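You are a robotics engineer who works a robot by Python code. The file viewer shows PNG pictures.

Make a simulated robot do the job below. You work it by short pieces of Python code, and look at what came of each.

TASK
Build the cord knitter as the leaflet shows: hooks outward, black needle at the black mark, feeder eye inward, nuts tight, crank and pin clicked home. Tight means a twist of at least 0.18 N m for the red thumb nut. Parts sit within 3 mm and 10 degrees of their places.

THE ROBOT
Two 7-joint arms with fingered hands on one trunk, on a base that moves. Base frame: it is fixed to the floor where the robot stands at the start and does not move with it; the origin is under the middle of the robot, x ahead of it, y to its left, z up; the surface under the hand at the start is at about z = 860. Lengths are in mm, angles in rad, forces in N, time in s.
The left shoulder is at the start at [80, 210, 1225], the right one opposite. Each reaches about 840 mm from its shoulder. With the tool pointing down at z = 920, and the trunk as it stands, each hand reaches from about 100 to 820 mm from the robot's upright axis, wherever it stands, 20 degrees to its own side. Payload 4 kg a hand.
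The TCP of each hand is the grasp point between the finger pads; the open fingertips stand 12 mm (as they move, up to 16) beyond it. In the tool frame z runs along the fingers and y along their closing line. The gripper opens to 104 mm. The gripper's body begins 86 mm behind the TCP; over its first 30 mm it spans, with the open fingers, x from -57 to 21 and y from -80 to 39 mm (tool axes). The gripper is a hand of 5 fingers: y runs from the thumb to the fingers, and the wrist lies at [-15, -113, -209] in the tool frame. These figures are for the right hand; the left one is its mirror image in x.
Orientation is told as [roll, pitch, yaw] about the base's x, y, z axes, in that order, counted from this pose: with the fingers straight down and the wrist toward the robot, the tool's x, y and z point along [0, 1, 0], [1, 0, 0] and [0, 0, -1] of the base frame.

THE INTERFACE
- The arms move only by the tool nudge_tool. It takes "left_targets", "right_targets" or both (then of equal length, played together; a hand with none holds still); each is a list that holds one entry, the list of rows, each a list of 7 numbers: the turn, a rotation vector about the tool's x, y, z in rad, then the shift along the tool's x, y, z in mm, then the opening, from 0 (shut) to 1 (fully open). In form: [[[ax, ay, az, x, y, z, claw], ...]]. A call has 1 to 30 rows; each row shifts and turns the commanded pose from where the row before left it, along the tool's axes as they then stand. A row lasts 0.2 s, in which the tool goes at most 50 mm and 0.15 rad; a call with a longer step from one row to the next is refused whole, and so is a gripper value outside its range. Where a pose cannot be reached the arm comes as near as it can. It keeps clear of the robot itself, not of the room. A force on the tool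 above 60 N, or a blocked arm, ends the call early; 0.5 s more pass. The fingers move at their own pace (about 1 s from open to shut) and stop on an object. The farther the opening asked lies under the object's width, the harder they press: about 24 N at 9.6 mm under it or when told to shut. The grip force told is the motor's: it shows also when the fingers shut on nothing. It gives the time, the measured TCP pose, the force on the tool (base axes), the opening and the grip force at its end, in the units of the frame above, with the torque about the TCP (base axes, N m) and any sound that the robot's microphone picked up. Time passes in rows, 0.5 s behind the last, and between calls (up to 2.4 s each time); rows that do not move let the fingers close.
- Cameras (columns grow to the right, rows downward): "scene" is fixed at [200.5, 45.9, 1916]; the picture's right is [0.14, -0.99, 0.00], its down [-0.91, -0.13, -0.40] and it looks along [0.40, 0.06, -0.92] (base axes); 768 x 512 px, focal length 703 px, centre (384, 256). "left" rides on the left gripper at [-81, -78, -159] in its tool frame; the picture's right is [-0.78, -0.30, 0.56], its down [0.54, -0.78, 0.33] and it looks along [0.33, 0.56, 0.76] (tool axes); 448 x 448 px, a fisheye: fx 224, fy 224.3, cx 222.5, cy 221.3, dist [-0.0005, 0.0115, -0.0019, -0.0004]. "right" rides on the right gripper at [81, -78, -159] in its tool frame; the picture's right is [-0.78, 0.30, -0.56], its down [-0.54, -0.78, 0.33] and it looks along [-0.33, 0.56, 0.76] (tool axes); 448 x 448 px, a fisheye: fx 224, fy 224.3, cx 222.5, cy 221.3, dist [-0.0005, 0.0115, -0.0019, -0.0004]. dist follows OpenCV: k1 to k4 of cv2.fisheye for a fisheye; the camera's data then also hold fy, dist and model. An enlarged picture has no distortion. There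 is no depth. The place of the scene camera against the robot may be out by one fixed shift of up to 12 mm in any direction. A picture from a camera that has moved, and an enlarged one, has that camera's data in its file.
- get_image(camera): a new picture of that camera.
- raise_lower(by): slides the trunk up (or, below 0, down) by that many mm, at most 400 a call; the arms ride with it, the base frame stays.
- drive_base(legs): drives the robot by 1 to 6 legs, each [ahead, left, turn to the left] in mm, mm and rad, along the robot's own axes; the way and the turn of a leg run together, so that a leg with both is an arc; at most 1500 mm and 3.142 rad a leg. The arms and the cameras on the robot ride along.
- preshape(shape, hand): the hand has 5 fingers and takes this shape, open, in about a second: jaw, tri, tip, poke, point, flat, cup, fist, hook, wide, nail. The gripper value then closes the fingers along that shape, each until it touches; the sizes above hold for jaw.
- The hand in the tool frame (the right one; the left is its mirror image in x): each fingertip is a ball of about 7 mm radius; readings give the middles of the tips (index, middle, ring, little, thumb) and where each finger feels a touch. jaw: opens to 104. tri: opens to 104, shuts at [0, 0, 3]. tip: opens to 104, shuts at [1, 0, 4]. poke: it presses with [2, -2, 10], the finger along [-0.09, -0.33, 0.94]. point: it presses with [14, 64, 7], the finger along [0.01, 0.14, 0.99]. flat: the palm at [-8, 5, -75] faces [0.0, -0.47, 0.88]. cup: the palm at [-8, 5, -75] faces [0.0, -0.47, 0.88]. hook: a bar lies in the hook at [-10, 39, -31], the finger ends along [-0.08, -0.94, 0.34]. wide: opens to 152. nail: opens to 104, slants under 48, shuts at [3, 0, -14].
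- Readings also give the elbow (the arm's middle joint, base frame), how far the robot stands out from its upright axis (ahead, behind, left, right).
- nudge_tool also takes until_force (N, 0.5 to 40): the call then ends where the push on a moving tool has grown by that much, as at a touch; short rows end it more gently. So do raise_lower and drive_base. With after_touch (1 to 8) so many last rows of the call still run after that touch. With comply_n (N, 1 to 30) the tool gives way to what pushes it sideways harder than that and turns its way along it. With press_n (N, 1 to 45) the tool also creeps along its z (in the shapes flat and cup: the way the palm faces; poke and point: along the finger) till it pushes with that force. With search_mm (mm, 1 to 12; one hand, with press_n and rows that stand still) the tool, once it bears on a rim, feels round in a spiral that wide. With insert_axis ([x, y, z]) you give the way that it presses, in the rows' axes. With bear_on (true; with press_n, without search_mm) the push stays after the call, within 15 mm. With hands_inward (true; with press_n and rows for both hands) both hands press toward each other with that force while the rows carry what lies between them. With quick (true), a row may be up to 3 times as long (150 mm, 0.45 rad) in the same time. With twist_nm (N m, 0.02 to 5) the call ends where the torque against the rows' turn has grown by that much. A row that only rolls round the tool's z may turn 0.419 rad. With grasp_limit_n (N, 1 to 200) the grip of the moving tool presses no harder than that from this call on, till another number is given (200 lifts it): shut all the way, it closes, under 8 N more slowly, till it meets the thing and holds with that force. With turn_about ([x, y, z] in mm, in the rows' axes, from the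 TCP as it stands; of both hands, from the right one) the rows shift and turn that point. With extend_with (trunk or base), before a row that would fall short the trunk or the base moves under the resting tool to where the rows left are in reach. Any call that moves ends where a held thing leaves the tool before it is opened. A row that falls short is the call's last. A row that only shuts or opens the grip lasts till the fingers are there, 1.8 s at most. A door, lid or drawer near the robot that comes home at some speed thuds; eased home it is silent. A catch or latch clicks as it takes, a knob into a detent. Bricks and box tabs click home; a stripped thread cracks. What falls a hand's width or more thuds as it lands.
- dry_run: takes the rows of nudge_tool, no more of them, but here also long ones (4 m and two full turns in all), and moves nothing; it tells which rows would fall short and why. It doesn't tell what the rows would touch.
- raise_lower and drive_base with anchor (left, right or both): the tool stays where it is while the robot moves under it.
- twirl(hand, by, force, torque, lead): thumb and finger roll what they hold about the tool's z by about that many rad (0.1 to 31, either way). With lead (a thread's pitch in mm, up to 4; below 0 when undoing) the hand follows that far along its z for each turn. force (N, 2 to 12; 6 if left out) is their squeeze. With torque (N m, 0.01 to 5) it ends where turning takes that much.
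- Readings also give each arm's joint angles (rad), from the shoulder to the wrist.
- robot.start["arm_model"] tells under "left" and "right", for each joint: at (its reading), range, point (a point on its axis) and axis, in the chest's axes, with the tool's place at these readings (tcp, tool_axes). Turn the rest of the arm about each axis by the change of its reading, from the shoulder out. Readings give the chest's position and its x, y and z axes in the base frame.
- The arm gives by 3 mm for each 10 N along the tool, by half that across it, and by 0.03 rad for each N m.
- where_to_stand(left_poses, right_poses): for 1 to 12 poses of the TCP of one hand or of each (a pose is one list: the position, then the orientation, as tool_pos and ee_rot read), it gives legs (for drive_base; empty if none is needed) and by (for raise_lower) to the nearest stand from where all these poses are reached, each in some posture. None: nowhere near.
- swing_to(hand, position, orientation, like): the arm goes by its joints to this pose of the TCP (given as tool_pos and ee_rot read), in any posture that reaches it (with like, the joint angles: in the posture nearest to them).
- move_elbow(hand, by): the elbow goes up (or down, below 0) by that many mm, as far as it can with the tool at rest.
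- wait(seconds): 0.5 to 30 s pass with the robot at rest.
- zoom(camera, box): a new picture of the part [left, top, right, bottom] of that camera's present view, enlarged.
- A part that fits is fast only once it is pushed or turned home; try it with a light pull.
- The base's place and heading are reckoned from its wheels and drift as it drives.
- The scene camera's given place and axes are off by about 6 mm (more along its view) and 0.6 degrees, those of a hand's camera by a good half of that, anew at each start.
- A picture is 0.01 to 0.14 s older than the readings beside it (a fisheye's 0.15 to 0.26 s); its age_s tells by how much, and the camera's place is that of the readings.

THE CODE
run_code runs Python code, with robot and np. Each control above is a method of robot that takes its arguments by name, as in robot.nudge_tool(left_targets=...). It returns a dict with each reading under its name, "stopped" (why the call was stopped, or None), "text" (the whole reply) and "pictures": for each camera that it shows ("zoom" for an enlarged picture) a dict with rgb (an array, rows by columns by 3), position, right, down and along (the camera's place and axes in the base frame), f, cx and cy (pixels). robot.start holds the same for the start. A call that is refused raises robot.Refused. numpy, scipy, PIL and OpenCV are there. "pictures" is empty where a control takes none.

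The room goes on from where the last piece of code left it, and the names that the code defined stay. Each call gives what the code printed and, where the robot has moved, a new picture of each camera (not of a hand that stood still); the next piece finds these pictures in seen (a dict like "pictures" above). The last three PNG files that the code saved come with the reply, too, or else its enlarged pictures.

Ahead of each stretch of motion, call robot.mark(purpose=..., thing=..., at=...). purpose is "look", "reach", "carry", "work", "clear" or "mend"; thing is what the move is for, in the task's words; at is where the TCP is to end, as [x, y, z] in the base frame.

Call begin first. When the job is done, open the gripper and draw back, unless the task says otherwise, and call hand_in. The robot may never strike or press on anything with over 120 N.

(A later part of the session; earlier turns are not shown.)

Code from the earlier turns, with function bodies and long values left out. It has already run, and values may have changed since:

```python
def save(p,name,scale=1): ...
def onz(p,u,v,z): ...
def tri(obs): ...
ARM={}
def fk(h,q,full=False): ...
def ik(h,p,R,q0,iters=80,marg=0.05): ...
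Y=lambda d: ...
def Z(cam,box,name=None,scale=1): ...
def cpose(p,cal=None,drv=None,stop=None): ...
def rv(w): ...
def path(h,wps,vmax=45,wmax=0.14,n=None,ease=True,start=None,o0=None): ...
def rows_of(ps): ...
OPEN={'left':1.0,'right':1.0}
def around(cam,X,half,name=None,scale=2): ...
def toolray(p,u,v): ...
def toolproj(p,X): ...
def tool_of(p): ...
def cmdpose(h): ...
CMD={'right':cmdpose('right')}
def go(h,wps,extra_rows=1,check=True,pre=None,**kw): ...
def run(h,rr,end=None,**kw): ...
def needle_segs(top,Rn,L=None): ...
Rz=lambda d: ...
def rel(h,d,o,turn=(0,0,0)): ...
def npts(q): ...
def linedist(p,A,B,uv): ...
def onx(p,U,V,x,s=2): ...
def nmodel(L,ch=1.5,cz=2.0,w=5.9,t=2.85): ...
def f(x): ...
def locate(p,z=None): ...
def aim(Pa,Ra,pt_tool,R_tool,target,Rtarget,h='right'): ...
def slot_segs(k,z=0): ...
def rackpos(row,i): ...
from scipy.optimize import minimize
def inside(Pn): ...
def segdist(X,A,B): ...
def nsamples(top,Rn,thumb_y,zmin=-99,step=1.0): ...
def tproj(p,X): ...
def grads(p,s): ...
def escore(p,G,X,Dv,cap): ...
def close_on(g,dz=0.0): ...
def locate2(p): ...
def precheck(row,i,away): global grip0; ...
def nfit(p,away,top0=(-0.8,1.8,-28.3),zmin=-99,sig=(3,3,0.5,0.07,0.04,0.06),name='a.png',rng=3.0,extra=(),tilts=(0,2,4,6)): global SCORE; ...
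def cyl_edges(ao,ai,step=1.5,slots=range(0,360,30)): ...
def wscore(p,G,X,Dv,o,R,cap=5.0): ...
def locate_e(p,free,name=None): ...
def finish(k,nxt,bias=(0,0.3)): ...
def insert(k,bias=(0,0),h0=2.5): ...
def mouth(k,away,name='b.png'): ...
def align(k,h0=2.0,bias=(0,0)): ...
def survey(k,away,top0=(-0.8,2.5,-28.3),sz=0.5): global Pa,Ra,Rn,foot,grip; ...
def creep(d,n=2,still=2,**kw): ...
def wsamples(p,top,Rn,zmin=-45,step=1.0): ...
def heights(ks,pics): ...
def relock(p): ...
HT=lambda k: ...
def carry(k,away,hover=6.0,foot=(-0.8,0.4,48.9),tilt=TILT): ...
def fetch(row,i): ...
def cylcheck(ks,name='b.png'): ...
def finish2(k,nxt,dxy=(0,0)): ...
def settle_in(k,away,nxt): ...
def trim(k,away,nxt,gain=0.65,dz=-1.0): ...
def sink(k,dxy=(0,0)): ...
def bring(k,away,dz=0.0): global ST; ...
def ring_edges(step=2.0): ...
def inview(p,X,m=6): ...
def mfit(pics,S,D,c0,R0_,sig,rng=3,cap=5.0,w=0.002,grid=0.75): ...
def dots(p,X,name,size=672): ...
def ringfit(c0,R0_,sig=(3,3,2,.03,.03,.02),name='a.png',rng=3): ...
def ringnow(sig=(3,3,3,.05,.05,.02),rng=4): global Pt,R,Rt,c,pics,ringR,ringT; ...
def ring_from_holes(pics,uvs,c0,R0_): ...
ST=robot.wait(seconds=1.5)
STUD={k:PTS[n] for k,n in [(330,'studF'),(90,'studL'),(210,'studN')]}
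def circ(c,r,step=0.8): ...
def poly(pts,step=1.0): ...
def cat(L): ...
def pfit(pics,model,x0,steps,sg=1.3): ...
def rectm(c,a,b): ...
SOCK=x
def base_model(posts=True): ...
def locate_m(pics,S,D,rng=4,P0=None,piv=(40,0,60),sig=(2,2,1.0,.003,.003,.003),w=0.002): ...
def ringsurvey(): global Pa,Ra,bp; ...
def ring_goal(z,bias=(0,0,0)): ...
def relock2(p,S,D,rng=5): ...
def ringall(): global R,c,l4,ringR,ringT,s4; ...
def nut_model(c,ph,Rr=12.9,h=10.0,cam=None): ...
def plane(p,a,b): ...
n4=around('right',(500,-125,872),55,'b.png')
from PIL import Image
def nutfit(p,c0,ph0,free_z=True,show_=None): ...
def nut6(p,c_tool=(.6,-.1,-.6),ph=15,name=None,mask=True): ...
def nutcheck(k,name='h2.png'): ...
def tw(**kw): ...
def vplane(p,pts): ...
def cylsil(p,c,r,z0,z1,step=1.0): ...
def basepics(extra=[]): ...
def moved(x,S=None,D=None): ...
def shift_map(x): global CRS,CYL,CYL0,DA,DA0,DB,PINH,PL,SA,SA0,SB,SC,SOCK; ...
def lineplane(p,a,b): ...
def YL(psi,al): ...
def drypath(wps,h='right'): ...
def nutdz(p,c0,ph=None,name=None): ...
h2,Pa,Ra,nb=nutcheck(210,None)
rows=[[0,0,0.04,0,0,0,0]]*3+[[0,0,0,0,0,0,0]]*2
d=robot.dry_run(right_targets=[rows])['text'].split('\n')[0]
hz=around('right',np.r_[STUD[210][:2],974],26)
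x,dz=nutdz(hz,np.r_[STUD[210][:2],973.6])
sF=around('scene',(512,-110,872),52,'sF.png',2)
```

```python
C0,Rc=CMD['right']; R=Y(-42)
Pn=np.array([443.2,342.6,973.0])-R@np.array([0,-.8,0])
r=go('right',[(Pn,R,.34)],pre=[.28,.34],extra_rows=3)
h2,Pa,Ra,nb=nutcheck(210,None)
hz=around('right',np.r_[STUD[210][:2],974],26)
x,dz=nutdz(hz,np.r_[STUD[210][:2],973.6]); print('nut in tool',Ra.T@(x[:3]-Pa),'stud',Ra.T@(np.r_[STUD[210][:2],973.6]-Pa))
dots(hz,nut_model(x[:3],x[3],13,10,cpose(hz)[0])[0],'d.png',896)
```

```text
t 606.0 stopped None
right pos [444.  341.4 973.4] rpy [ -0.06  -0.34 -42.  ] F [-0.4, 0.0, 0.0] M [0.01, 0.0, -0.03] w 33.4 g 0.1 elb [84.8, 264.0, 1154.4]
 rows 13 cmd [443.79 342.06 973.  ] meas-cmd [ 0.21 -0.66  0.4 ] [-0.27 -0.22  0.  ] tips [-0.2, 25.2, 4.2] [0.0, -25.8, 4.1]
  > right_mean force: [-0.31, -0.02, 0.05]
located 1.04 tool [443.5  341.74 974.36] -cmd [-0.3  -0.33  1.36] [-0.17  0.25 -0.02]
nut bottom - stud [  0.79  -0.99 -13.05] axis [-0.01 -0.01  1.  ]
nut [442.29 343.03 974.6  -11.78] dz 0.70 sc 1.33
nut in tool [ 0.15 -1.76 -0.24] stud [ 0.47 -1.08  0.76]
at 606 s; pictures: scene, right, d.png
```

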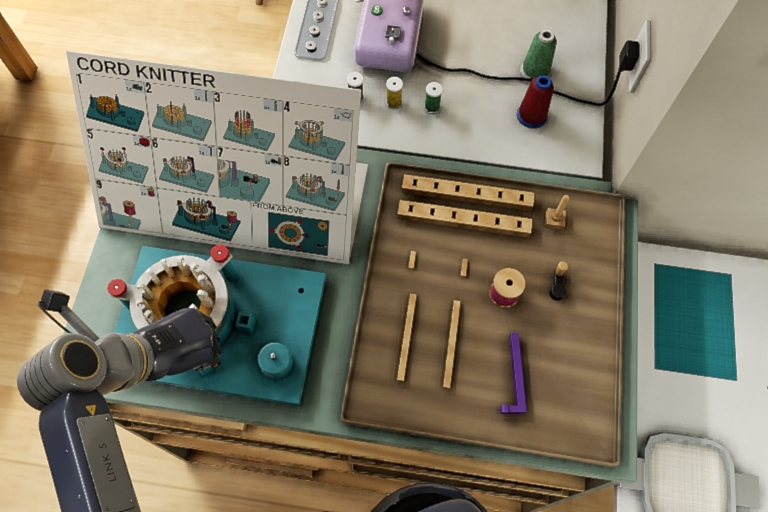

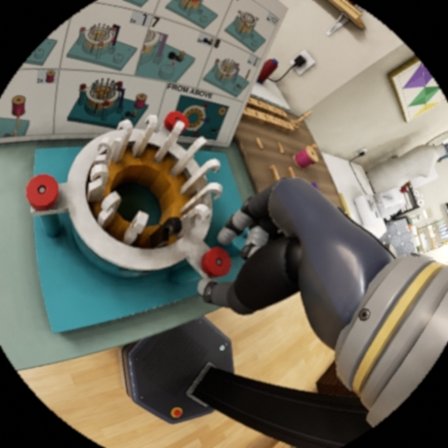

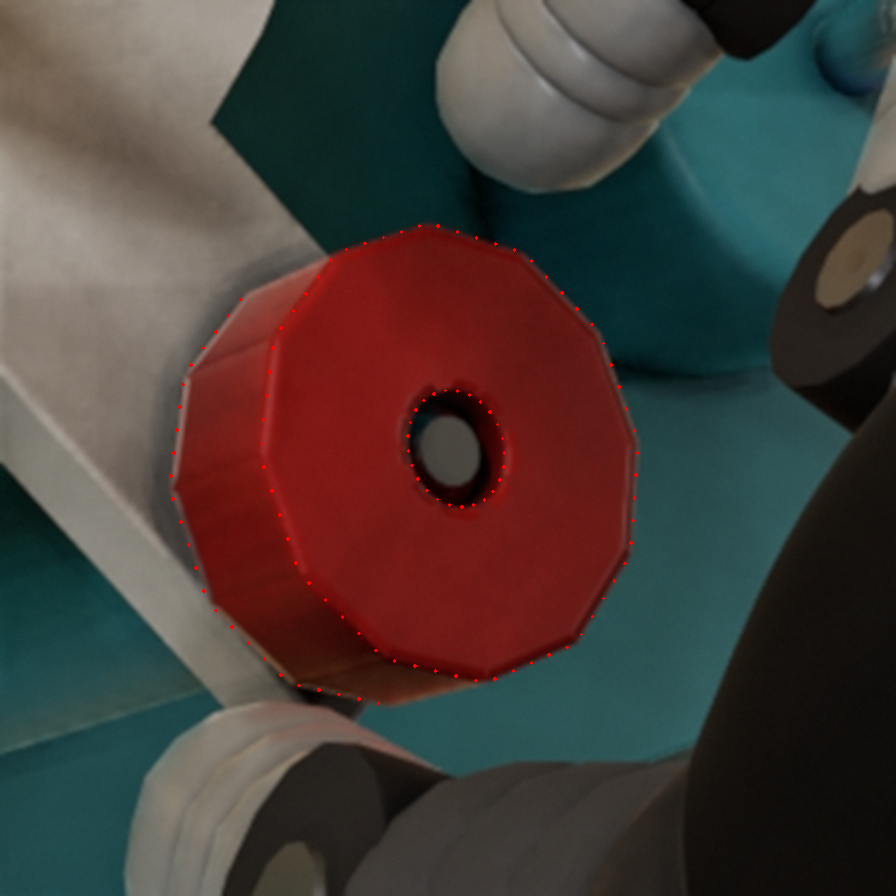

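```python
C0,Rc=CMD['right']; R=Y(-26)
Pn=C0+Rc@np.array([0.2,-0.4,0])+[0,0,-1.0]
r=go('right',[(Pn,R,.31)],extra_rows=1)
r=run('right',[rel('right',(0,0,0),0.0)]*6,end=CMD['right'],grasp_limit_n=17)
hz=around('right',np.r_[STUD[210][:2],974],26); x,dz=nutdz(hz,np.r_[STUD[210][:2],973.6],ph=-12)
r=run('right',[[0,0,0.035,0,0,0,0]]*14,twist_nm=0.26,turn_about=[0.1,-0.8,0])
hz=around('right',np.r_[STUD[210][:2],974],26)
x,dz=nutdz(hz,np.r_[STUD[210][:2],973.6])
dots(hz,nut_model(x[:3],x[3],13,10,cpose(hz)[0])[0],'d.png',896)
```

```text
t 606.9 stopped None
right pos [444.3 341.7 971.4] rpy [ -0.17  -0.06 -26.13] F [0.1, 0.8, -0.2] M [-0.02, -0.01, -0.01] w 30.6 g 0.1 elb [60.9, 253.2, 1155.3]
 rows 3 cmd [443.63 342.48 972.  ] meas-cmd [ 0.67 -0.78 -0.6 ] [-0.18  0.02 -0.13] tips [-0.3, 23.3, 4.9] [1.4, -23.9, 4.1]
t 608.7 stopped None
right pos [442.9 342.2 972. ] rpy [ -0.23   0.   -26.24] F [-1.9, -0.2, -0.3] M [0.01, -0.03, -0.06] w 18.8 g 16.6 elb [60.9, 253.2, 1155.3]
 rows 6 cmd [443.63 342.48 972.  ] meas-cmd [-0.73 -0.28  0.  ] [-0.21  0.1  -0.24] tips [1.0, 15.0, 4.3] [1.0, -18.2, 2.5]
  > right_mean force: [-1.05, 0.14, 0.18]
  > right_touch: [[1.2, 11.4, 4.3], -, -, -, [-0.1, -13.2, 3.2]]
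nut [443.19 343.92 972.1   -8.46] dz 0.60 sc 1.33
t 613.3 stopped None
right pos [442.  343.4 971.1] rpy [ -0.17  -0.11 -53.63] F [-2.7, 1.8, -0.5] M [0.0, 0.01, 0.21] w 17.7 g 16.9 elb [102.5, 273.8, 1159.4]
 rows 14 cmd [443.45 342.2  972.  ] meas-cmd [-1.45  1.2  -0.9 ] [-0.2   0.01  0.53] tips [0.0, 14.4, 3.9] [1.0, -18.2, 2.5]
  > right_touch: [[0.4, 12.4, 3.8], -, -, -, [1.2, -13.0, 3.2]]
nut [442.65 344.65 971.84   3.83] dz 0.55 sc 1.66
at 613 s; pictures: scene, right, d.png
```

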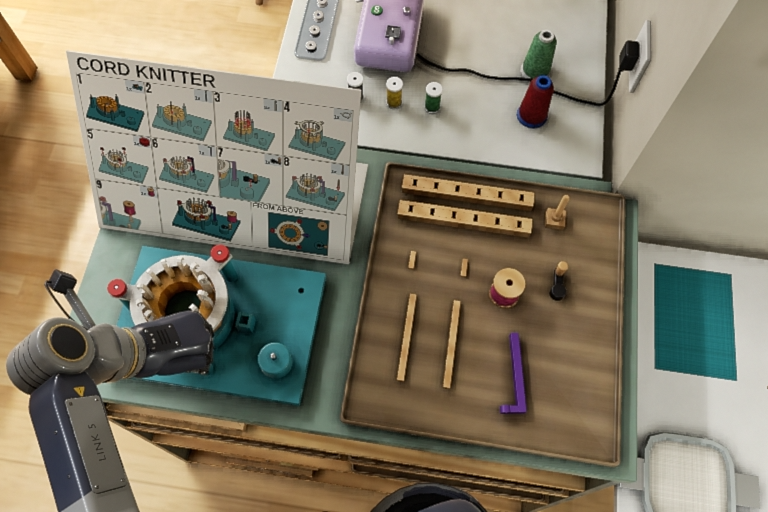

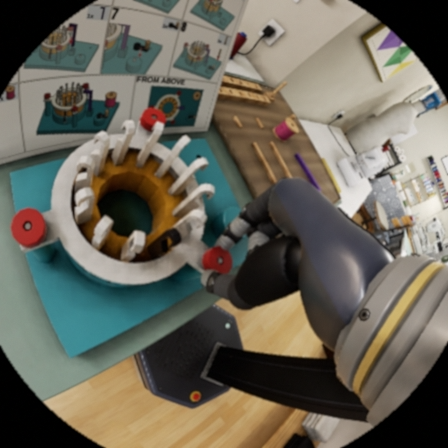

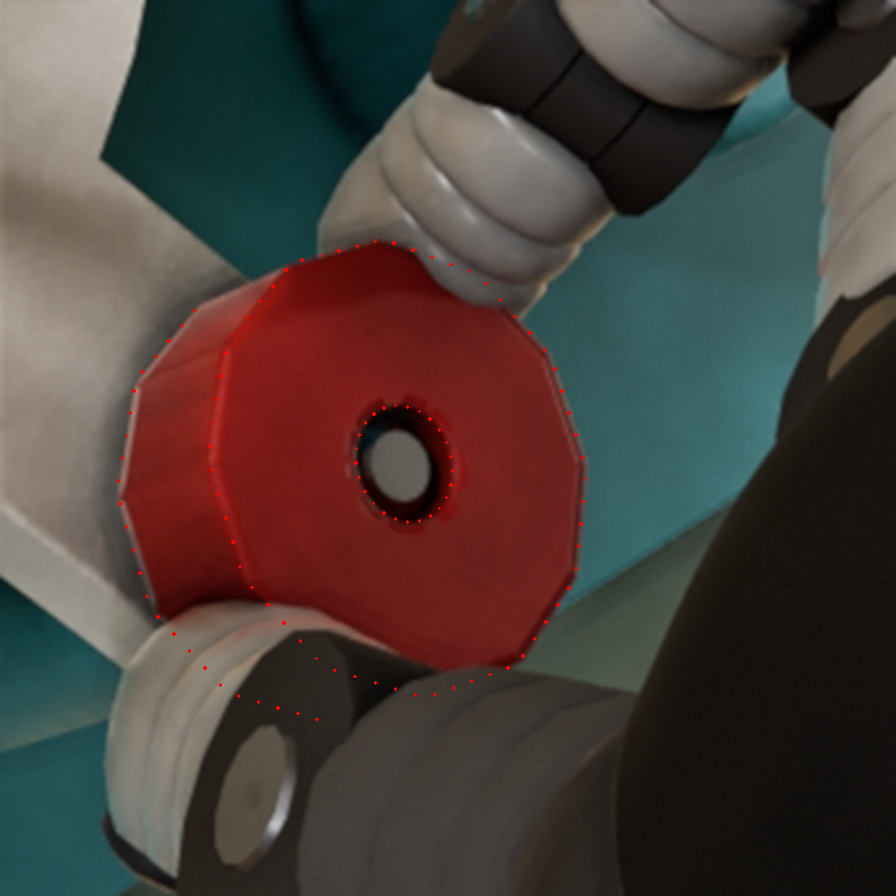

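```python
Rc=CMD['right'][1]
rows=[[0,0,0.03,0,-0.3,0,0]]*2+[[0,0,0.03,0,0,0,0]]*4+[[0,0,0,0,0,0,0]]*2
r=run('right',rows,twist_nm=0.08,turn_about=[0.1,-0.8,0])
hz=around('right',np.r_[STUD[210][:2],974],26)
x,dz=nutdz(hz,np.r_[STUD[210][:2],973.6])
dots(hz,nut_model(x[:3],x[3],13,10,cpose(hz)[0])[0],'d.png',896)
```

```text
t 616.2 stopped None
right pos [442.4 342.6 973. ] rpy [ -0.11  -0.23 -64.  ] F [0.5, -0.4, -0.1] M [-0.05, 0.0, 0.32] w 18.5 g 16.5 elb [119.1, 283.3, 1166.5]
 rows 8 cmd [443.   342.65 972.  ] meas-cmd [-0.6  -0.05  1.  ] [-0.24 -0.03  0.48] tips [-0.4, 15.8, 4.2] [1.0, -16.8, 3.4]
  > right_mean force: [0.6, -0.88, 0.29]
  > right_touch: [[-1.0, 11.7, 3.9], -, -, -, [2.1, -11.7, 2.9]]
nut [443.66 343.8  972.59  28.36] dz 0.55 sc 1.52
at 616 s; pictures: scene, right, d.png
```

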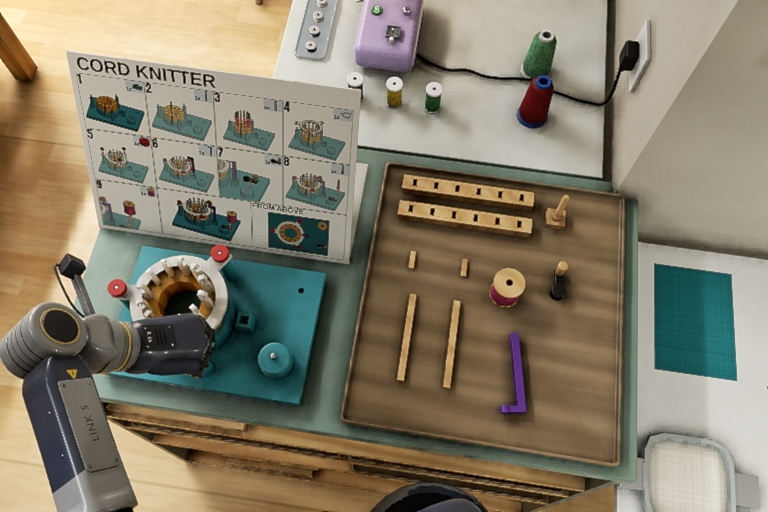

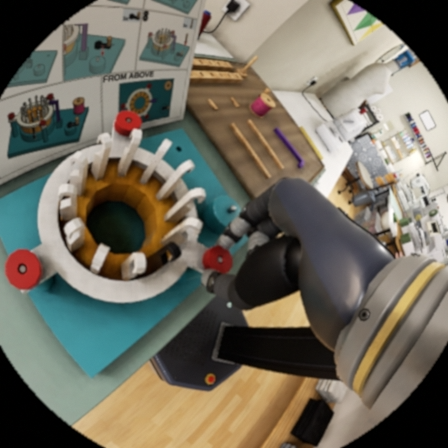

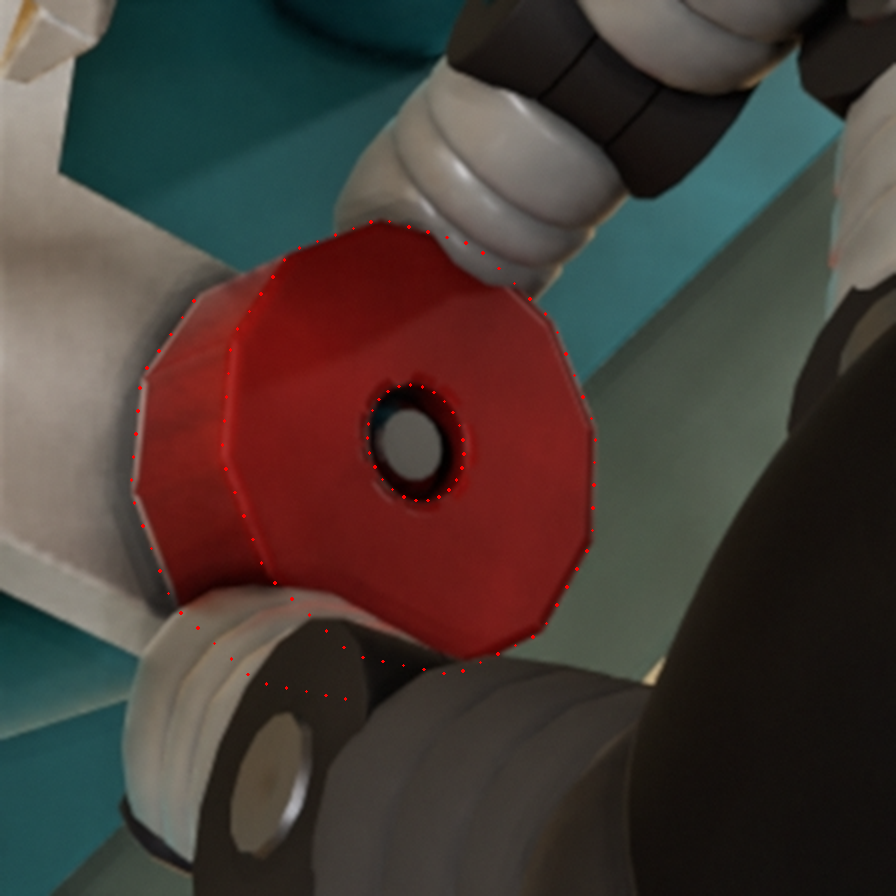

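```python
for z in (877,879):
    print(z,[np.round(onz(sF,u/2,v/2,z),1) for u,v in [(765,133),(833,133),(843,910),(913,910),(755,849),(831,847),(762,911)]])
save(n4,'n4.png',2)
lf=around('scene',(700,330,960),60)
lz=Z('scene',[150,138,290,255],'lz.png',2)
```

```text
877 [array([ 570.9, -104.1,  877. ]), array([ 572.5, -114.7,  877. ]), array([ 451.6, -125.1,  877. ]), array([ 453.2, -135.4,  877. ]), array([ 458.7, -111.4,  877. ]), array([ 460.7, -122.6,  877. ]), array([ 449.6, -113.1,  877. ])]
879 [array([ 570.2, -103.8,  879. ]), array([ 571.8, -114.3,  879. ]), array([ 451.1, -124.8,  879. ]), array([ 452.7, -135.1,  879. ]), array([ 458.2, -111.1,  879. ]), array([ 460.3, -122.3,  879. ]), array([ 449.2, -112.8,  879. ])]
at 616 s; pictures: n4.png, lz.png
```

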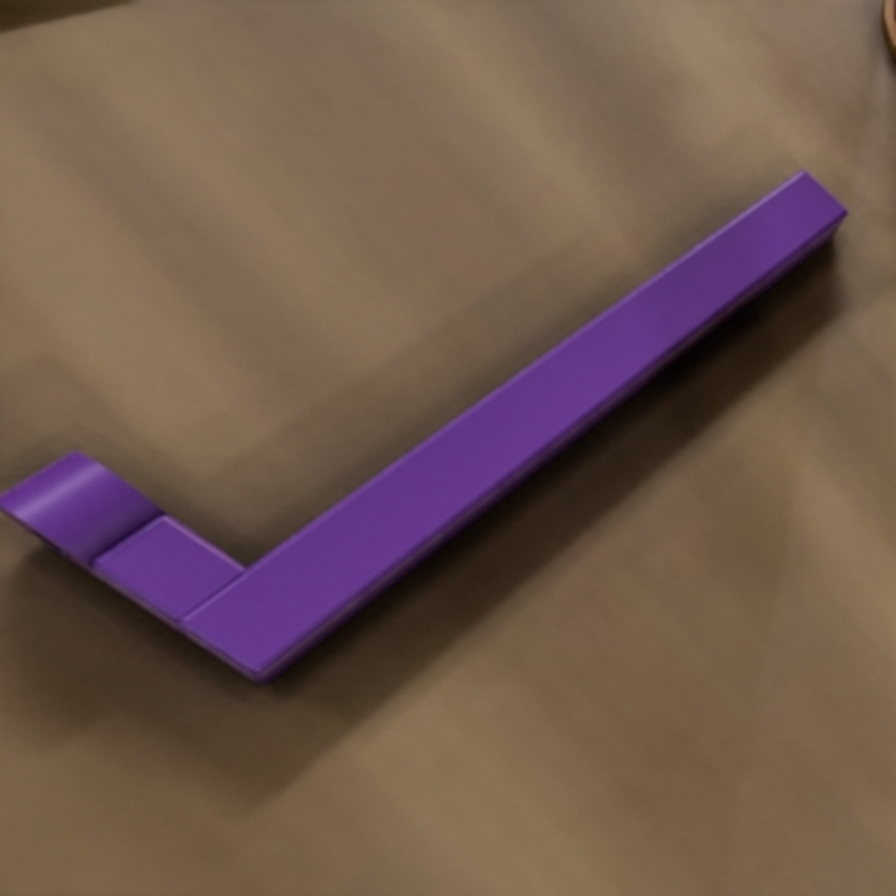

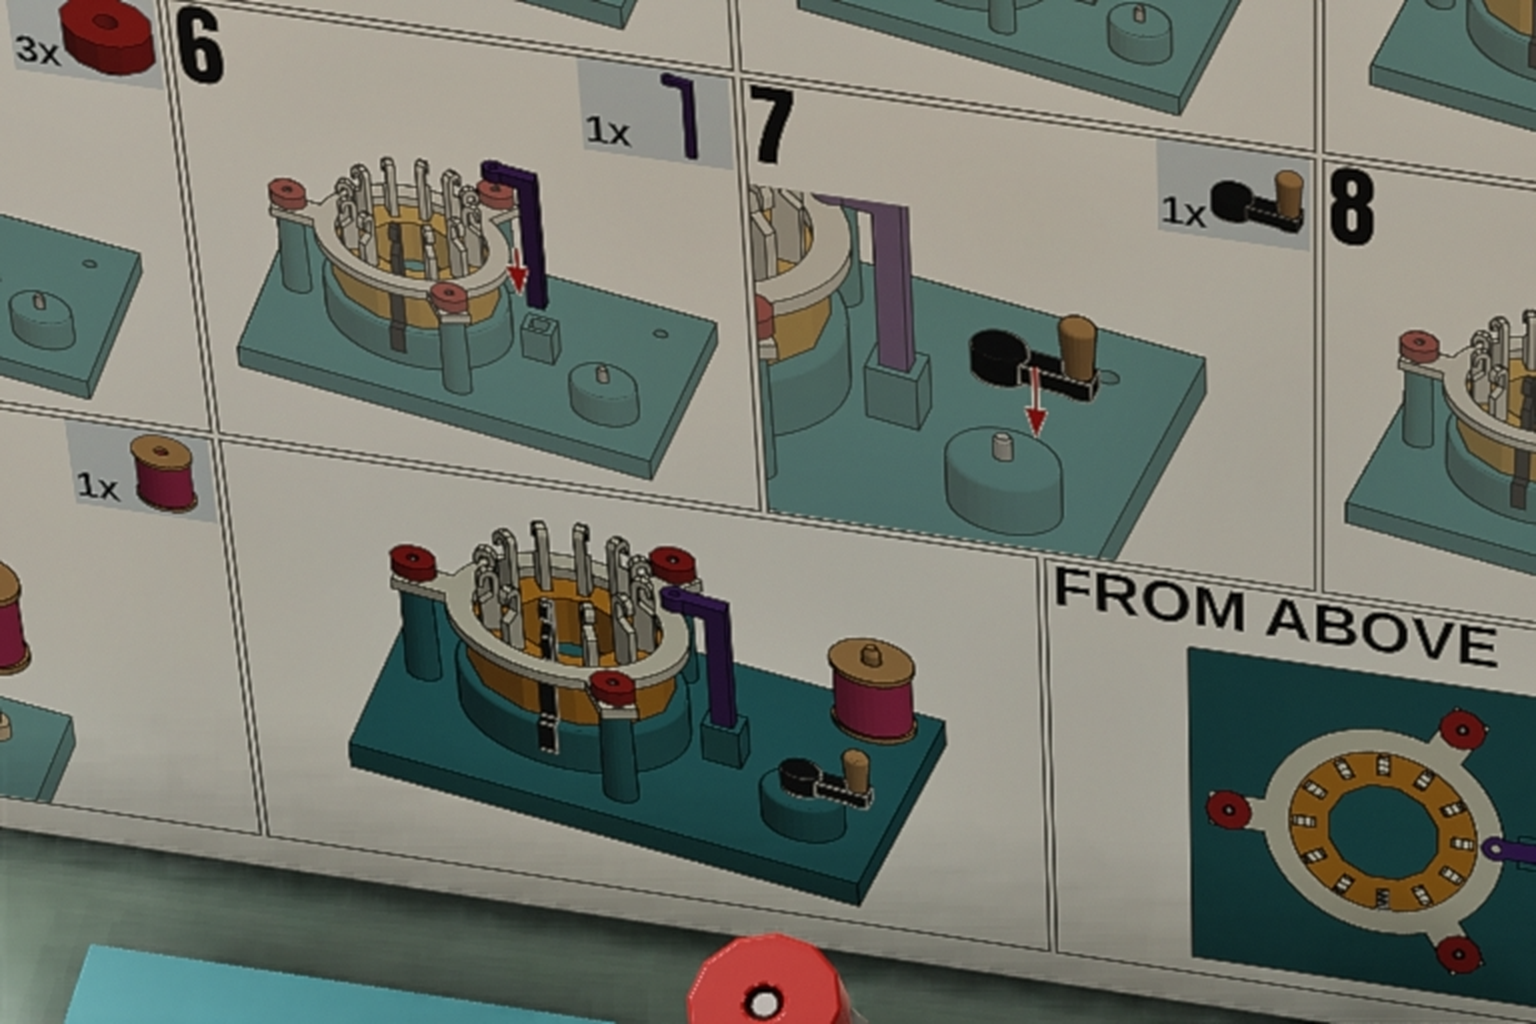

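```python
prs=[((765,133),(804,172)),((833,133),(847,212)),((843,910),(181,622)),((913,910),(258,672)),((831,847),(245,568)),((755,849),(168,516)),((762,911),(92,563))]
for a,b in prs: print(*tri([(sF,a[0]/2,a[1]/2),(n4,b[0]/2,b[1]/2)]))
def feeder_model(o,Q,cam,w=5.5,L=121.,ye=25.,re=8.,wa=5.,ha=10.,step=1.5):
    """o foot centre, Q axes (z up the post, y to the eye); visible edges only"""
    c=Q.T@(cam-o); out=[]
    def box(lo,hi):
        lo=np.array(lo,float); hi=np.array(hi,float)
        for ax in range(3):
            a,b=[i for i in range(3) if i!=ax]
            for sa in (0,1):
                for sb in (0,1):
                    pa=(lo,hi)[sa][a]; pb=(lo,hi)[sb][b]
                    if (c[a]-pa)*(2*sa-1)>0 or (c[b]-pb)*(2*sb-1)>0:
                        t=np.arange(lo[ax]+step/2,hi[ax],step); S=np.zeros((len(t),3)); S[:,ax]=t; S[:,a]=pa; S[:,b]=pb
                        out.append((S,np.tile(np.eye(3)[ax],(len(t),1))))
    box([-w,-w,0],[w,w,L]); box([-wa,w,L-ha],[wa,ye-6,L])
    for z,sg in ((L,1),(L-ha,-1)):
        S,D=circ(np.array([0,ye,z]),re,1.0); n=S-[0,ye,z]; m=(S[:,1]>ye-5)&(((c[2]-z)*sg>0)|(((c-S)*n).sum(1)>0)); out.append((S[m],D[m]))
    S,D=cat(out); return o+S@Q.T,D@Q.T
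def FQ(yaw,roll,pitch):  # lying feeder: post from foot to top along -x(yaw), eye to +y
    B=np.array([[0,0,1.],[0,1,0],[-1,0,0]]).T
    return Rz(yaw)@rv(np.radians([roll,pitch,0]))@B
def fm(x,p): return feeder_model(x[:3],FQ(*x[3:6]),cpose(p)[0],*x[6:])
def pfit2(pics,model,x0,steps,sg=1.3,it=1500):
    Gs=[grads(p,sg) for p in pics]; cp=[cpose(p) for p in pics]
    def c(x):
        t=0
        for p,G,k in zip(pics,Gs,cp):
            S,D=model(x,p); m=inview(p,S)
            if m.sum()>5: t+=wscore(p,G,S[m],D[m],*k)
        return -t
    x0=np.array(x0,float); s=minimize(c,x0,method='Nelder-Mead',options=dict(initial_simplex=np.vstack([x0,x0+np.diag(steps)]),xatol=.02,fatol=1e-4,maxiter=it)); return s.x,-s.fun
x=[571.5,-109.3,871.5,10,0,0.8,5.5,121,25,8,5,10]; st=np.array([1,1,1,.5,3,.5,.3,1,1,.5,.3,.5])
for sg,k in ((4,1),(2,.5),(1.3,.3)): x,sc=pfit2([sF,n4],fm,x,st*k,sg); print(x,sc)
xF=x
Image.fromarray(np.hstack([dots(p,fm(x,p)[0],None,800)[:,:] for p in (sF,n4)])).save('d.png')
```

```text
[ 569.67 -103.63  879.01] [0.52 0.52]
[ 571.62 -114.26  878.21] [0.48 0.48]
[ 450.86 -124.48  880.57] [0.09 0.09]
[ 452.84 -135.03  879.07] [0.14 0.14]
[ 459.95 -122.04  880.53] [0.06 0.06]
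[ 457.97 -110.87  880.31] [0.06 0.06]
[ 448.73 -112.46  881.25] [0.1 0.1]
[ 570.67 -108.02  875.16    9.93    5.71   -0.09    5.58  120.98   21.34    7.83    4.88    9.74] 1.7189684365941178
[ 570.72 -108.13  874.86    9.96    4.41   -0.16    5.62  121.02   20.91    7.67    5.21    9.75] 2.2573341111618914
[ 570.44 -108.18  874.68   10.02    4.27   -0.      5.62  120.77   21.05    7.64    4.78    9.75] 2.576267023314407
at 616 s; pictures: d.png
```

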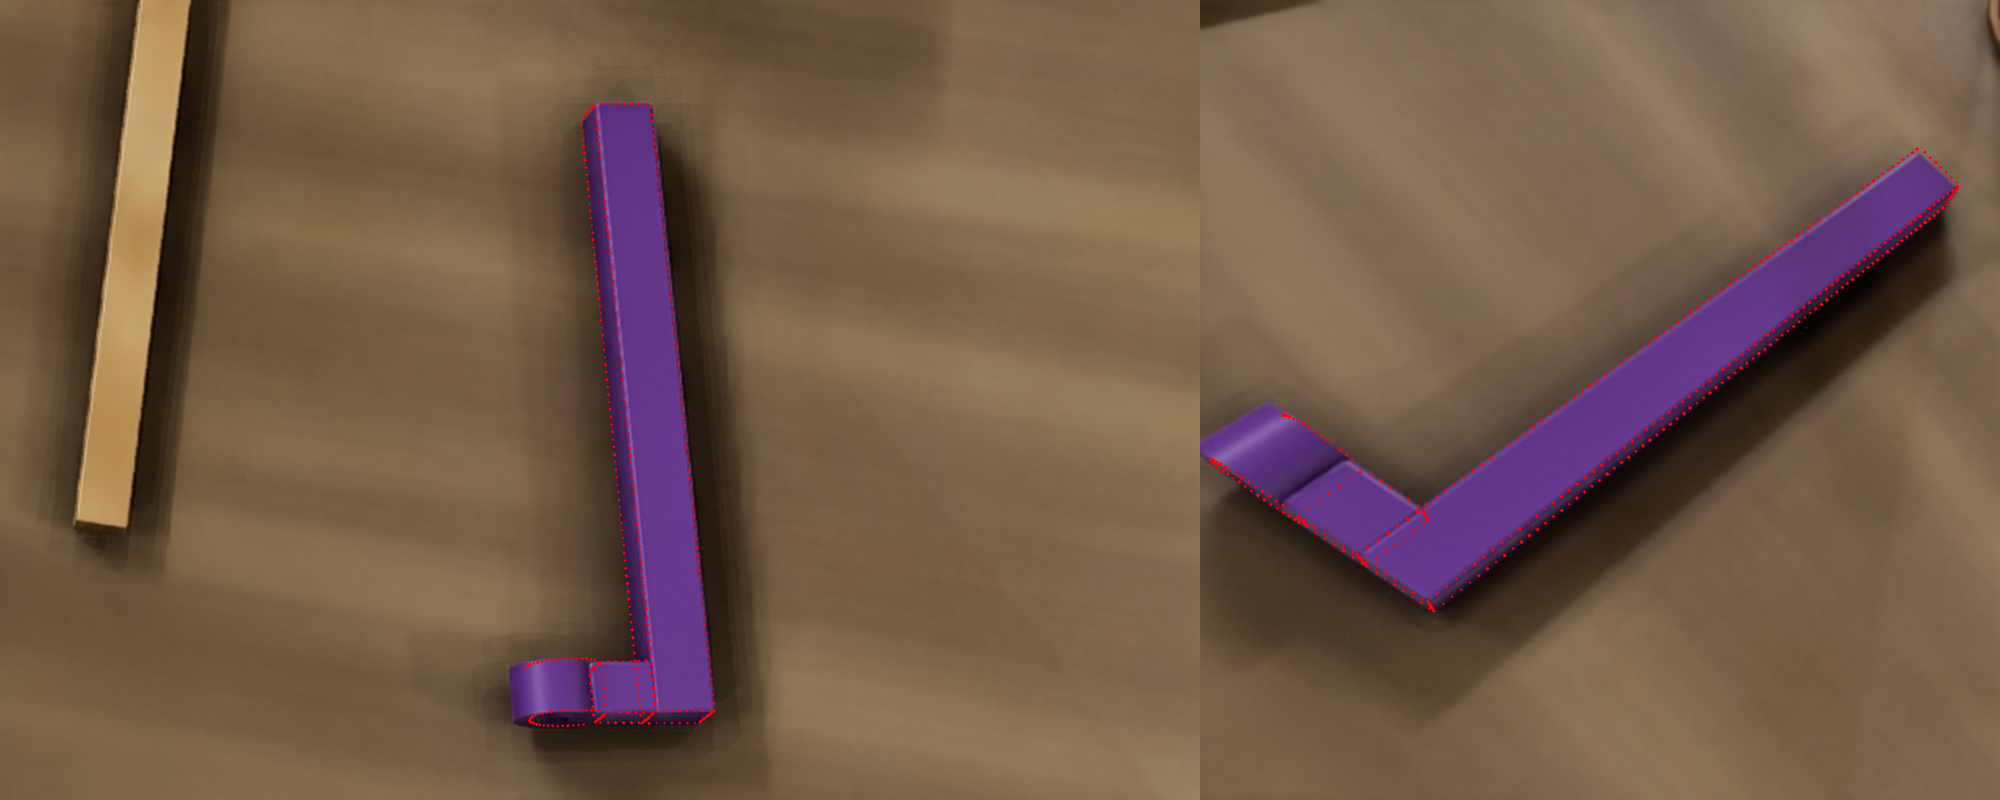

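```python
RF=YL(100,55); FC=np.array([454.85,-116.4,874.5]); GF=FC-RF@np.array([0.1,-.6,3.5])
C0,Rc=CMD['right']
w=[(C0+[-2,-3,45],Rc),((450,200,1040),Y(-30)),((470,-40,1000),YL(50,20)),(GF+[0,0,45],RF),(GF,RF)]
drypath(w)
RS_=YL(90,-35); GS=np.r_[SOCK[0],SOCK[1]+13.2,1016]
drypath(w+[(GF+[0,0,60],RF),((490,20,1040),YL(95,10)),(GS+[0,-40,50],RS_),(GS+[0,0,20],RS_),(GS,RS_)])
print(robot.start['arm_model']['right'])
print(ST['right_joint angles'])
```

```text
right hand would fall short: row 3, 4, 5 (row 3: the arm would meet the robot's body; short by 138.0 mm and 0.803 rad; another posture of the arm reaches the last pose; with extend_with the robot looks for a place from which the rows are in reach)
right fingertips at the last pose, as now bent (base frame): [[452.0, -100.0, 874.0], [409.0, -126.0, 917.0], [415.0, -127.0, 935.0], [416.0, -127.0, 948.0], [457.0, -132.0, 874.0]]
right hand would fall short: row 3, 4, 5, 6, 7, 8 (row 3: the arm would meet the robot's body; short by 138.0 mm and 0.803 rad; another posture of the arm reaches the last pose; with extend_with the robot looks for a place from which the rows are in reach)
right fingertips at the last pose, as now bent (base frame): [[516.0, 328.0, 1013.0], [559.0, 310.0, 1060.0], [577.0, 308.0, 1054.0], [590.0, 307.0, 1053.0], [516.0, 295.0, 1014.0]]
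{'at': [-0.75311, 1.04266, 0.6182, 1.96245, -0.73688, -2.01481, -0.40596], 'range': [[-1.8675, 1.8675], [-1.15192, 2.16421], [-2.56563, 2.56563], [0.03491, 2.56563], [-2.86234, 2.86234], [-2.00713, 2.00713], [-3.00197, 3.00197]], 'point': [[76.4, -211.3, 70.1], [76.6, -211.2, 0.1], [133.4, -158.0, -45.0], [252.2, -31.0, -164.5], [273.7, -75.1, -79.6], [355.3, -148.1, 92.5], [397.7, -148.0, 36.8]], 'axis': [[0.0028, 0.001, -1.0], [0.6839, -0.7296, 0.0012], [0.6315, 0.5912, -0.5016], [0.3457, -0.7938, -0.5004], [0.4004, -0.3575, 0.8437], [-0.3143, -0.9185, -0.2401], [0.6053, 0.0009, -0.796]], 'slides': [False, False, False, False, False, False, False], 'tcp': [469.7, -132.8, -116.2], 'tool_axes': [[0.0, 1.0, 0.0011], [1.0, 0.0, 0.0044], [0.0044, 0.0011, -1.0]]}
[-1.321, 1.382, 1.464, 1.255, -2.002, -1.695, 1.669]
at 616 s; pictures: scene
```

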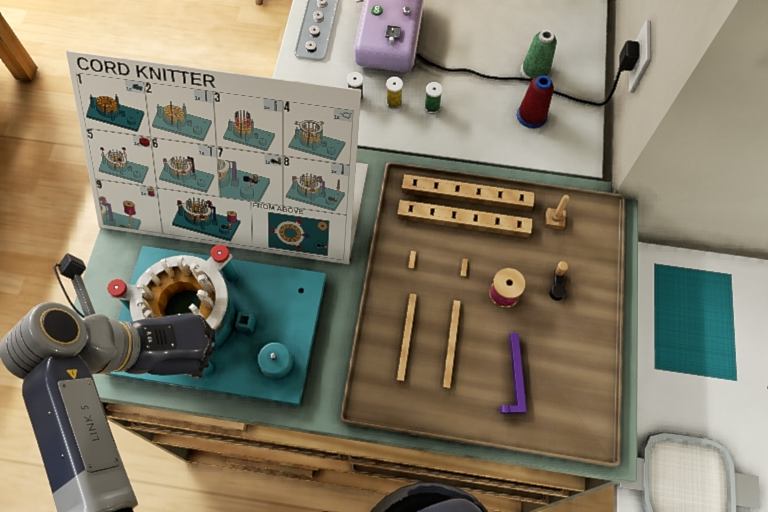

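```python
def drywps(wps,h='right',start=None):
    ps=path(h,wps,start=CMD[h]); ps=[ps[0]]+ps[1:][::-1][::max(1,int(np.ceil((len(ps)-1)/30)))][::-1]
    rr=rows_of(ps); d=robot.dry_run(**{h+'_targets':[[[float(v) for v in x] for x in rr]]}); print(len(rr),d['text'].split('\n')[0]); return d
up=(C0+[-2,-3,45],Rc,.4)
for name,mid in dict(
  a=[((500,230,1050),Y(0)),((560,-20,1030),YL(65,15)),((510,-115,960),YL(95,45))],
  b=[((540,220,1050),Y(10)),((620,-60,1030),YL(70,20)),((540,-120,960),YL(98,48))],
  c=[((500,260,1050),Y(20)),((540,20,1040),YL(90,0)),((500,-115,970),YL(100,35))],
  d=[((480,280,1050),Y(0)),((500,60,1040),YL(80,0)),((470,-100,970),YL(100,30))]).items():
    for lean in (55,45):
        Rf=YL(100,lean); print(name,lean,end=' ')
        drywps([up]+[(np.array(p,float),R,.48) for p,R in mid]+[(GF+[0,0,30],Rf,.48),(GF,Rf,.48)])
```

```text
a 55 27 right hand would fall short: row 21, 22, 23, 24, 25, 26, 27 (row 21: joint 6, 7 at its end (1 is at the shoulder); short by 27.0 mm and 0.14 rad; another posture of the arm reaches the last pose; with extend_with the robot looks for a place from which the rows are in reach)
a 45 27 right hand would fall short: row 21, 22, 23, 24, 25, 26 (row 21: joint 6, 7 at its end (1 is at the shoulder); short by 26.0 mm and 0.14 rad; another posture of the arm reaches the last pose; with extend_with the robot looks for a place from which the rows are in reach)
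b 55 28 right hand would fall short: row 21, 22, 23, 24, 25, 26, 27 (row 21: joint 6, 7 at its end (1 is at the shoulder); short by 4.0 mm and 0.017 rad; another posture of the arm reaches the last pose; with extend_with the robot looks for a place from which the rows are in reach)
b 45 28 right hand would fall short: row 21, 22, 23, 24, 25, 26, 27 (row 21: joint 6, 7 at its end (1 is at the shoulder); short by 3.0 mm and 0.017 rad; another posture of the arm reaches the last pose; with extend_with the robot looks for a place from which the rows are in reach)
c 55 30 right hand would fall short: row 23, 24, 25, 26, 27, 28, 29, 30 (row 23: the arm would meet the robot's body; short by 17.0 mm and 0.052 rad; another posture of the arm reaches the last pose; with extend_with the robot looks for a place from which the rows are in reach)
c 45 30 right hand would fall short: row 24, 25, 26, 27, 28, 29, 30 (row 24: the arm would meet the robot's body; short by 34.0 mm and 0.122 rad; another posture of the arm reaches the last pose; with extend_with the robot looks for a place from which the rows are in reach)
d 55 30 right hand would fall short: row 23, 24, 25, 26, 27, 28, 29, 30 (row 23: joint 6, 7 at its end (1 is at the shoulder); short by 45.0 mm and 0.122 rad; another posture of the arm reaches the last pose; with extend_with the robot looks for a place from which the rows are in reach)
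d 45 28 right hand would fall short: row 22, 23, 24, 25, 26, 27, 28 (row 22: joint 6, 7 at its end (1 is at the shoulder); short by 22.0 mm and 0.07 rad; another posture of the arm reaches the last pose; with extend_with the robot looks for a place from which the rows are in reach)
at 616 s; pictures: scene
```

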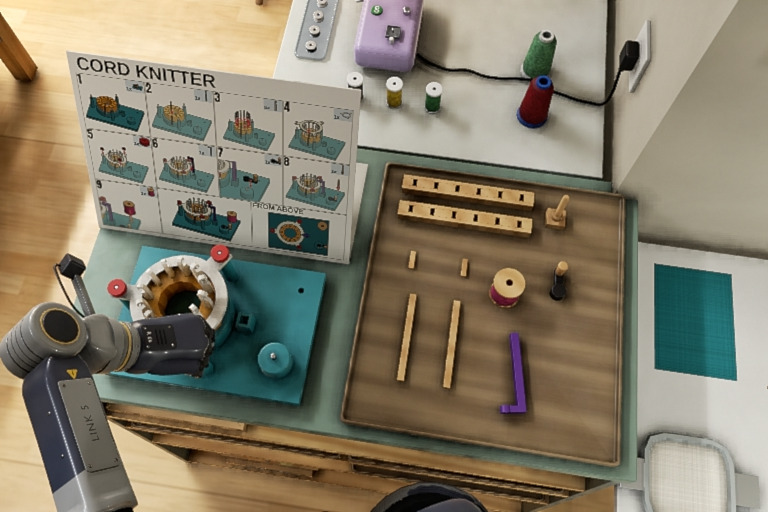

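```python
Cp=np.array(ST['chest position']); Ca=np.array(ST['chest axes']).T
def toch(P,R): return Ca.T@(np.array(P,float)-Cp),Ca.T@R
def elb(q): return Cp+Ca@fk('right',q,True)[2][3]
rngR=ARM['right']['rng']; rs=np.random.RandomState(0)
def sols(P,R,n=150):
    p,Rr=toch(P,R); out=[]
    for i in range(n):
        q,ok=ik('right',p,Rr,rs.uniform(rngR[:,0],rngR[:,1]))
        if ok and all(np.abs(q-o).max()>.35 for o in out): out.append(q)
    return sorted(out,key=lambda q:(np.sign(q[5]),q[2]))
marg=lambda q:np.minimum(q-rngR[:,0],rngR[:,1]-q).min()
print('now',ST['right_joint angles'],elb(np.array(ST['right_joint angles'])))
SP=sols(GF,RF); print('pick')
for q in SP: print(q,'elb',elb(q).round(),'m %.2f'%marg(q))
SS=sols(GS,RS_); print('socket')
for q in SS: print(q,'elb',elb(q).round(),'m %.2f'%marg(q))
```

```text
now [-1.321, 1.382, 1.464, 1.255, -2.002, -1.695, 1.669] [ 119.84  282.45 1166.03]
pick
[-0.31 -1.05  1.11  1.76  2.11 -1.15 -2.86] elb [  30. -180. 1083.] m 0.10
[-0.06 -0.46  1.44  1.76  1.57 -1.74 -2.7 ] elb [ 95. -54. 957.] m 0.27
[ 1.15  1.59  2.51  1.76 -1.58 -1.72  1.81] elb [ 470. -160. 1245.] m 0.05
[-0.34 -1.1   1.08  1.76 -0.97  1.1   0.25] elb [  31. -191. 1096.] m 0.06
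[-0.04 -0.38  1.49  1.76 -1.64  1.82  0.44] elb [113. -39. 947.] m 0.19
[ 1.15  1.59  2.52  1.76  1.56  1.72 -1.34] elb [ 470. -160. 1246.] m 0.05
socket
[ 0.64  1.73 -1.99  1.19  2.81 -1.11 -0.75] elb [ 510.  -48. 1280.] m 0.05
[ 0.69  1.3  -1.34  1.19  2.05 -1.39 -0.41] elb [ 501.  -60. 1141.] m 0.61
[ 0.53  1.03 -0.81  1.19  1.58 -1.69 -0.34] elb [ 470.  -10. 1059.] m 0.31
[ 0.34  0.92 -0.43  1.19  1.3  -1.88 -0.36] elb [ 445.   38. 1029.] m 0.13
[-0.41  1.77  2.07  1.19 -1.38 -1.83 -1.52] elb [ 379.  250. 1295.] m 0.18
[-0.24  1.96  2.5   1.19 -1.75 -1.58 -1.52] elb [ 407.  201. 1354.] m 0.07
[ 0.49  1.93 -2.41  1.19  0.18  1.09  2.11] elb [ 495.    2. 1345.] m 0.15
[ 0.7   1.5  -1.64  1.19 -0.77  1.24  2.61] elb [ 511.  -67. 1205.] m 0.39
[ 0.5   1.   -0.74  1.19 -1.62  1.73  2.8 ] elb [ 465.   -1. 1051.] m 0.20
[ 0.25  0.89 -0.25  1.19 -1.97  1.96  2.75] elb [ 434.   61. 1022.] m 0.05
[-0.46  1.65  1.87  1.19  1.97  1.96  1.66] elb [ 368.  265. 1255.] m 0.05
[-0.36  1.85  2.22  1.19  1.63  1.74  1.61] elb [ 388.  235. 1319.] m 0.27
at 616 s; pictures: none, as the robot has not moved
```

```python
def wfk(q):
    p,R,ps,ax=fk('right',q,True); return Cp+Ca@p,Ca@R,Cp+ps@Ca.T
def best_ik(P,R,q0,w=0.0,iters=60):
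    """IK with a pull away from the joint limits"""
    p,Rr=toch(P,R); q,ok=ik('right',p,Rr,q0); mid=rngR.mean(1); half=(rngR[:,1]-rngR[:,0])/2
    for i in range(iters):
        g=-((q-mid)/half)**7/half; pp,RR,ps,axs=fk('right',q,True); J=np.vstack([np.cross(axs,pp-ps).T/300,axs.T])
        n=np.linalg.svd(J)[2][-1]; q2,ok2=ik('right',p,Rr,q+np.clip(.2*(n@g),-.05,.05)*n)
        if ok2: q,ok=q2,ok2
    return q,ok
for lean in (55,50,45):
    Rf=YL(100,lean); q,ok=best_ik(GF,Rf,SP[1]); print(lean,q,ok,elb(q).round(),'m %.2f'%marg(q))
PRE=GF+[0,0,45]; qpre,ok=best_ik(PRE,RF,SP[1]); print('pre',qpre,ok,elb(qpre).round())
def jline(qa,qb,n=8):
    for t in np.linspace(0,1,n+1):
        P,R,ps=wfk(qa+(qb-qa)*t); print('  tcp',P.round(),'z',R[:,2],'elb',ps[3].round(),'wrist',ps[5].round())
qn=np.array(ST['right_joint angles']); qup,_=ik('right',*toch(up[0]+[0,-20,30],Rc),qn)
print('direct'); jline(qup,qpre)
qm,ok=best_ik((530,60,1060),Y(45),[0,1,.5,1.6,-.4,-1.7,-.5]); print('via',qm,ok); jline(qm,qpre)
qs,ok=best_ik(GS+[0,-30,50],RS_,SS[2]); ql,_=ik('right',*toch(GF+[0,0,130],YL(100,45)),qpre); print('carry',ql,qs); jline(ql,qs)
```

```text
55 [-0.12 -0.65  1.34  1.76  1.72 -1.55 -2.71] True [ 61. -91. 988.] m 0.29
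50 [-0.19 -0.67  1.37  1.79  1.69 -1.54 -2.6 ] True [  64. -106.  993.] m 0.40
45 [-0.27 -0.7   1.4   1.81  1.66 -1.55 -2.49] True [  68. -121.  997.] m 0.45
pre [-0.17 -0.69  1.44  1.87  1.78 -1.58 -2.58] True [  60. -103.  994.]
direct
  tcp [ 441.  320. 1047.] z [-0. -0. -1.] elb [ 114.  285. 1199.] wrist [ 379.  416. 1256.]
  tcp [449. 302. 936.] z [-0.37  0.03 -0.93] elb [ 158.  280. 1119.] wrist [ 443.  366. 1166.]
  tcp [463. 261. 855.] z [-0.58  0.03 -0.82] elb [ 199.  247. 1048.] wrist [ 495.  285. 1090.]
  tcp [481. 199. 799.] z [-0.63 -0.   -0.78] elb [227. 191. 989.] wrist [ 524.  181. 1033.]
  tcp [495. 122. 767.] z [-0.53 -0.04 -0.85] elb [234. 121. 948.] wrist [525.  68. 997.]
  tcp [501.  42. 761.] z [-0.28 -0.05 -0.96] elb [217.  46. 927.] wrist [499. -42. 984.]
  tcp [497. -30. 784.] z [ 0.09 -0.02 -1.  ] elb [178. -22. 928.] wrist [ 449. -137.  991.]
  tcp [480. -85. 838.] z [ 0.49  0.05 -0.87] elb [123. -74. 951.] wrist [ 383. -210. 1016.]
  tcp [ 452. -116.  922.] z [ 0.81  0.14 -0.57] elb [  60. -103.  994.] wrist [ 311. -256. 1054.]
via [-0.43  1.86  1.52  2.16 -1.25 -1.72 -1.97] True
  tcp [ 530.   60. 1060.] z [-0. -0. -1.] elb [ 368.  252. 1309.] wrist [ 460.  -31. 1269.]
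  tcp [ 584.   29. 1031.] z [ 0.21 -0.17 -0.96] elb [ 383.  257. 1214.] wrist [ 475.  -29. 1235.]
  tcp [ 622.    2. 1005.] z [ 0.4  -0.29 -0.87] elb [ 380.  237. 1121.] wrist [ 482.  -36. 1194.]
  tcp [640. -19. 977.] z [ 0.56 -0.34 -0.76] elb [ 357.  196. 1038.] wrist [ 480.  -54. 1151.]
  tcp [636. -34. 947.] z [ 0.69 -0.29 -0.67] elb [316. 140. 974.] wrist [ 467.  -82. 1109.]
  tcp [611. -50. 920.] z [ 0.77 -0.2  -0.61] elb [260.  74. 935.] wrist [ 443. -120. 1074.]
  tcp [566. -67. 901.] z [ 0.81 -0.07 -0.59] elb [194.   7. 925.] wrist [ 407. -164. 1050.]
  tcp [510. -90. 900.] z [ 0.81  0.05 -0.58] elb [124. -54. 946.] wrist [ 362. -211. 1043.]
  tcp [ 452. -116.  922.] z [ 0.81  0.14 -0.57] elb [  60. -103.  994.] wrist [ 311. -256. 1054.]
carry [-0.46 -0.9   1.76  2.01  1.92 -1.61 -2.13] [ 0.72  1.26 -1.11  1.26  1.93 -1.59 -0.29]
  tcp [ 452. -116. 1007.] z [ 0.7   0.12 -0.71] elb [  75. -179. 1035.] wrist [ 336. -252. 1165.]
  tcp [448. -20. 953.] z [ 0.51  0.46 -0.73] elb [  85. -116.  984.] wrist [ 360. -217. 1054.]
  tcp [460.  92. 958.] z [ 0.31  0.77 -0.56] elb [120. -55. 947.] wrist [ 407. -139.  985.]
  tcp [ 473.  191. 1009.] z [ 0.05  0.94 -0.34] elb [177.  -6. 927.] wrist [472. -45. 974.]
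  tcp [ 475.  263. 1076.] z [-0.24  0.94 -0.24] elb [250.  25. 926.] wrist [ 537.   40. 1016.]
  tcp [ 464.  309. 1126.] z [-0.48  0.81 -0.33] elb [330.  32. 946.] wrist [ 584.  106. 1088.]
  tcp [ 456.  332. 1139.] z [-0.6   0.58 -0.55] elb [404.  16. 988.] wrist [ 611.  152. 1159.]
  tcp [ 471.  327. 1113.] z [-0.6   0.29 -0.74] elb [ 462.  -20. 1049.] wrist [ 628.  175. 1207.]
  tcp [ 519.  281. 1066.] z [-0.57  0.   -0.82] elb [ 494.  -67. 1126.] wrist [ 651.  168. 1229.]
at 616 s; pictures: none, as the robot has not moved
```

```python
C0,Rc=CMD['right']; Rc=Y(-64.5)
robot.mark(purpose='clear',thing='red thumb nut',at=[float(C0[0]-3),float(C0[1]-4),float(C0[2]+35)])
r=go('right',[(C0+[-3,-4,35],Rc,.36)],pre=[.29,.35],extra_rows=0,n=2,ease=False)
robot.mark(purpose='reach',thing='feeder',at=[float(v) for v in GF])
r=go('right',[(np.array([462,280,1045.]),Y(-38),.42),(np.array([540,30,1062.]),Y(25),.48)],extra_rows=0)
qn=np.array(r['right_joint angles']); print(qn); jline(qn,qpre)
```

```text
t 618.3 stopped None
right pos [ 438.4  336.6 1007.1] rpy [ -0.11  -0.11 -64.29] F [-0.1, 0.0, 0.7] M [0.01, -0.02, 0.01] w 35.8 g 0.0 elb [116.0, 282.3, 1180.0]
 rows 4 cmd [ 440.    338.65 1007.  ] meas-cmd [-1.6  -2.05  0.1 ] [-0.15  0.05  0.21] tips [0.7, 26.2, 4.9] [0.2, -25.5, 3.6]
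t 622.4 stopped None
right pos [ 539.9   30.8 1062.8] rpy [ 0.11  0.   24.87] F [-0.8, 0.2, -0.3] M [0.01, -0.02, 0.04] w 49.0 g 0.0 elb [366.9, 262.0, 1278.3]
 rows 13 cmd [ 540.   30. 1062.] meas-cmd [-0.1  0.8  0.8] [ 0.1   0.05 -0.13] tips [-0.4, 32.0, 4.0] [-1.4, -32.5, 2.4]
[-0.45  1.77  1.43  2.23 -1.17 -1.64 -1.67]
  tcp [ 538.   31. 1065.] z [ 0.  0. -1.] elb [ 368.  260. 1280.] wrist [ 441.  -31. 1274.]
  tcp [ 590.    5. 1046.] z [ 0.21 -0.2  -0.96] elb [ 379.  257. 1189.] wrist [ 459.  -27. 1243.]
  tcp [ 626.  -12. 1024.] z [ 0.39 -0.32 -0.86] elb [ 372.  232. 1101.] wrist [ 470.  -33. 1204.]
  tcp [642. -23. 995.] z [ 0.55 -0.35 -0.75] elb [ 348.  188. 1024.] wrist [ 472.  -49. 1160.]
  tcp [637. -31. 960.] z [ 0.68 -0.3  -0.67] elb [307. 131. 966.] wrist [ 463.  -77. 1117.]
  tcp [610. -43. 927.] z [ 0.75 -0.19 -0.63] elb [252.  67. 932.] wrist [ 441. -115. 1080.]
  tcp [565. -61. 905.] z [ 0.79 -0.07 -0.61] elb [188.   2. 926.] wrist [ 407. -160. 1054.]
  tcp [509. -86. 901.] z [ 0.8   0.05 -0.6 ] elb [122. -56. 947.] wrist [ 362. -209. 1044.]
  tcp [ 452. -116.  922.] z [ 0.81  0.14 -0.57] elb [  60. -103.  994.] wrist [ 311. -256. 1054.]
at 622 s; pictures: scene, right
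```

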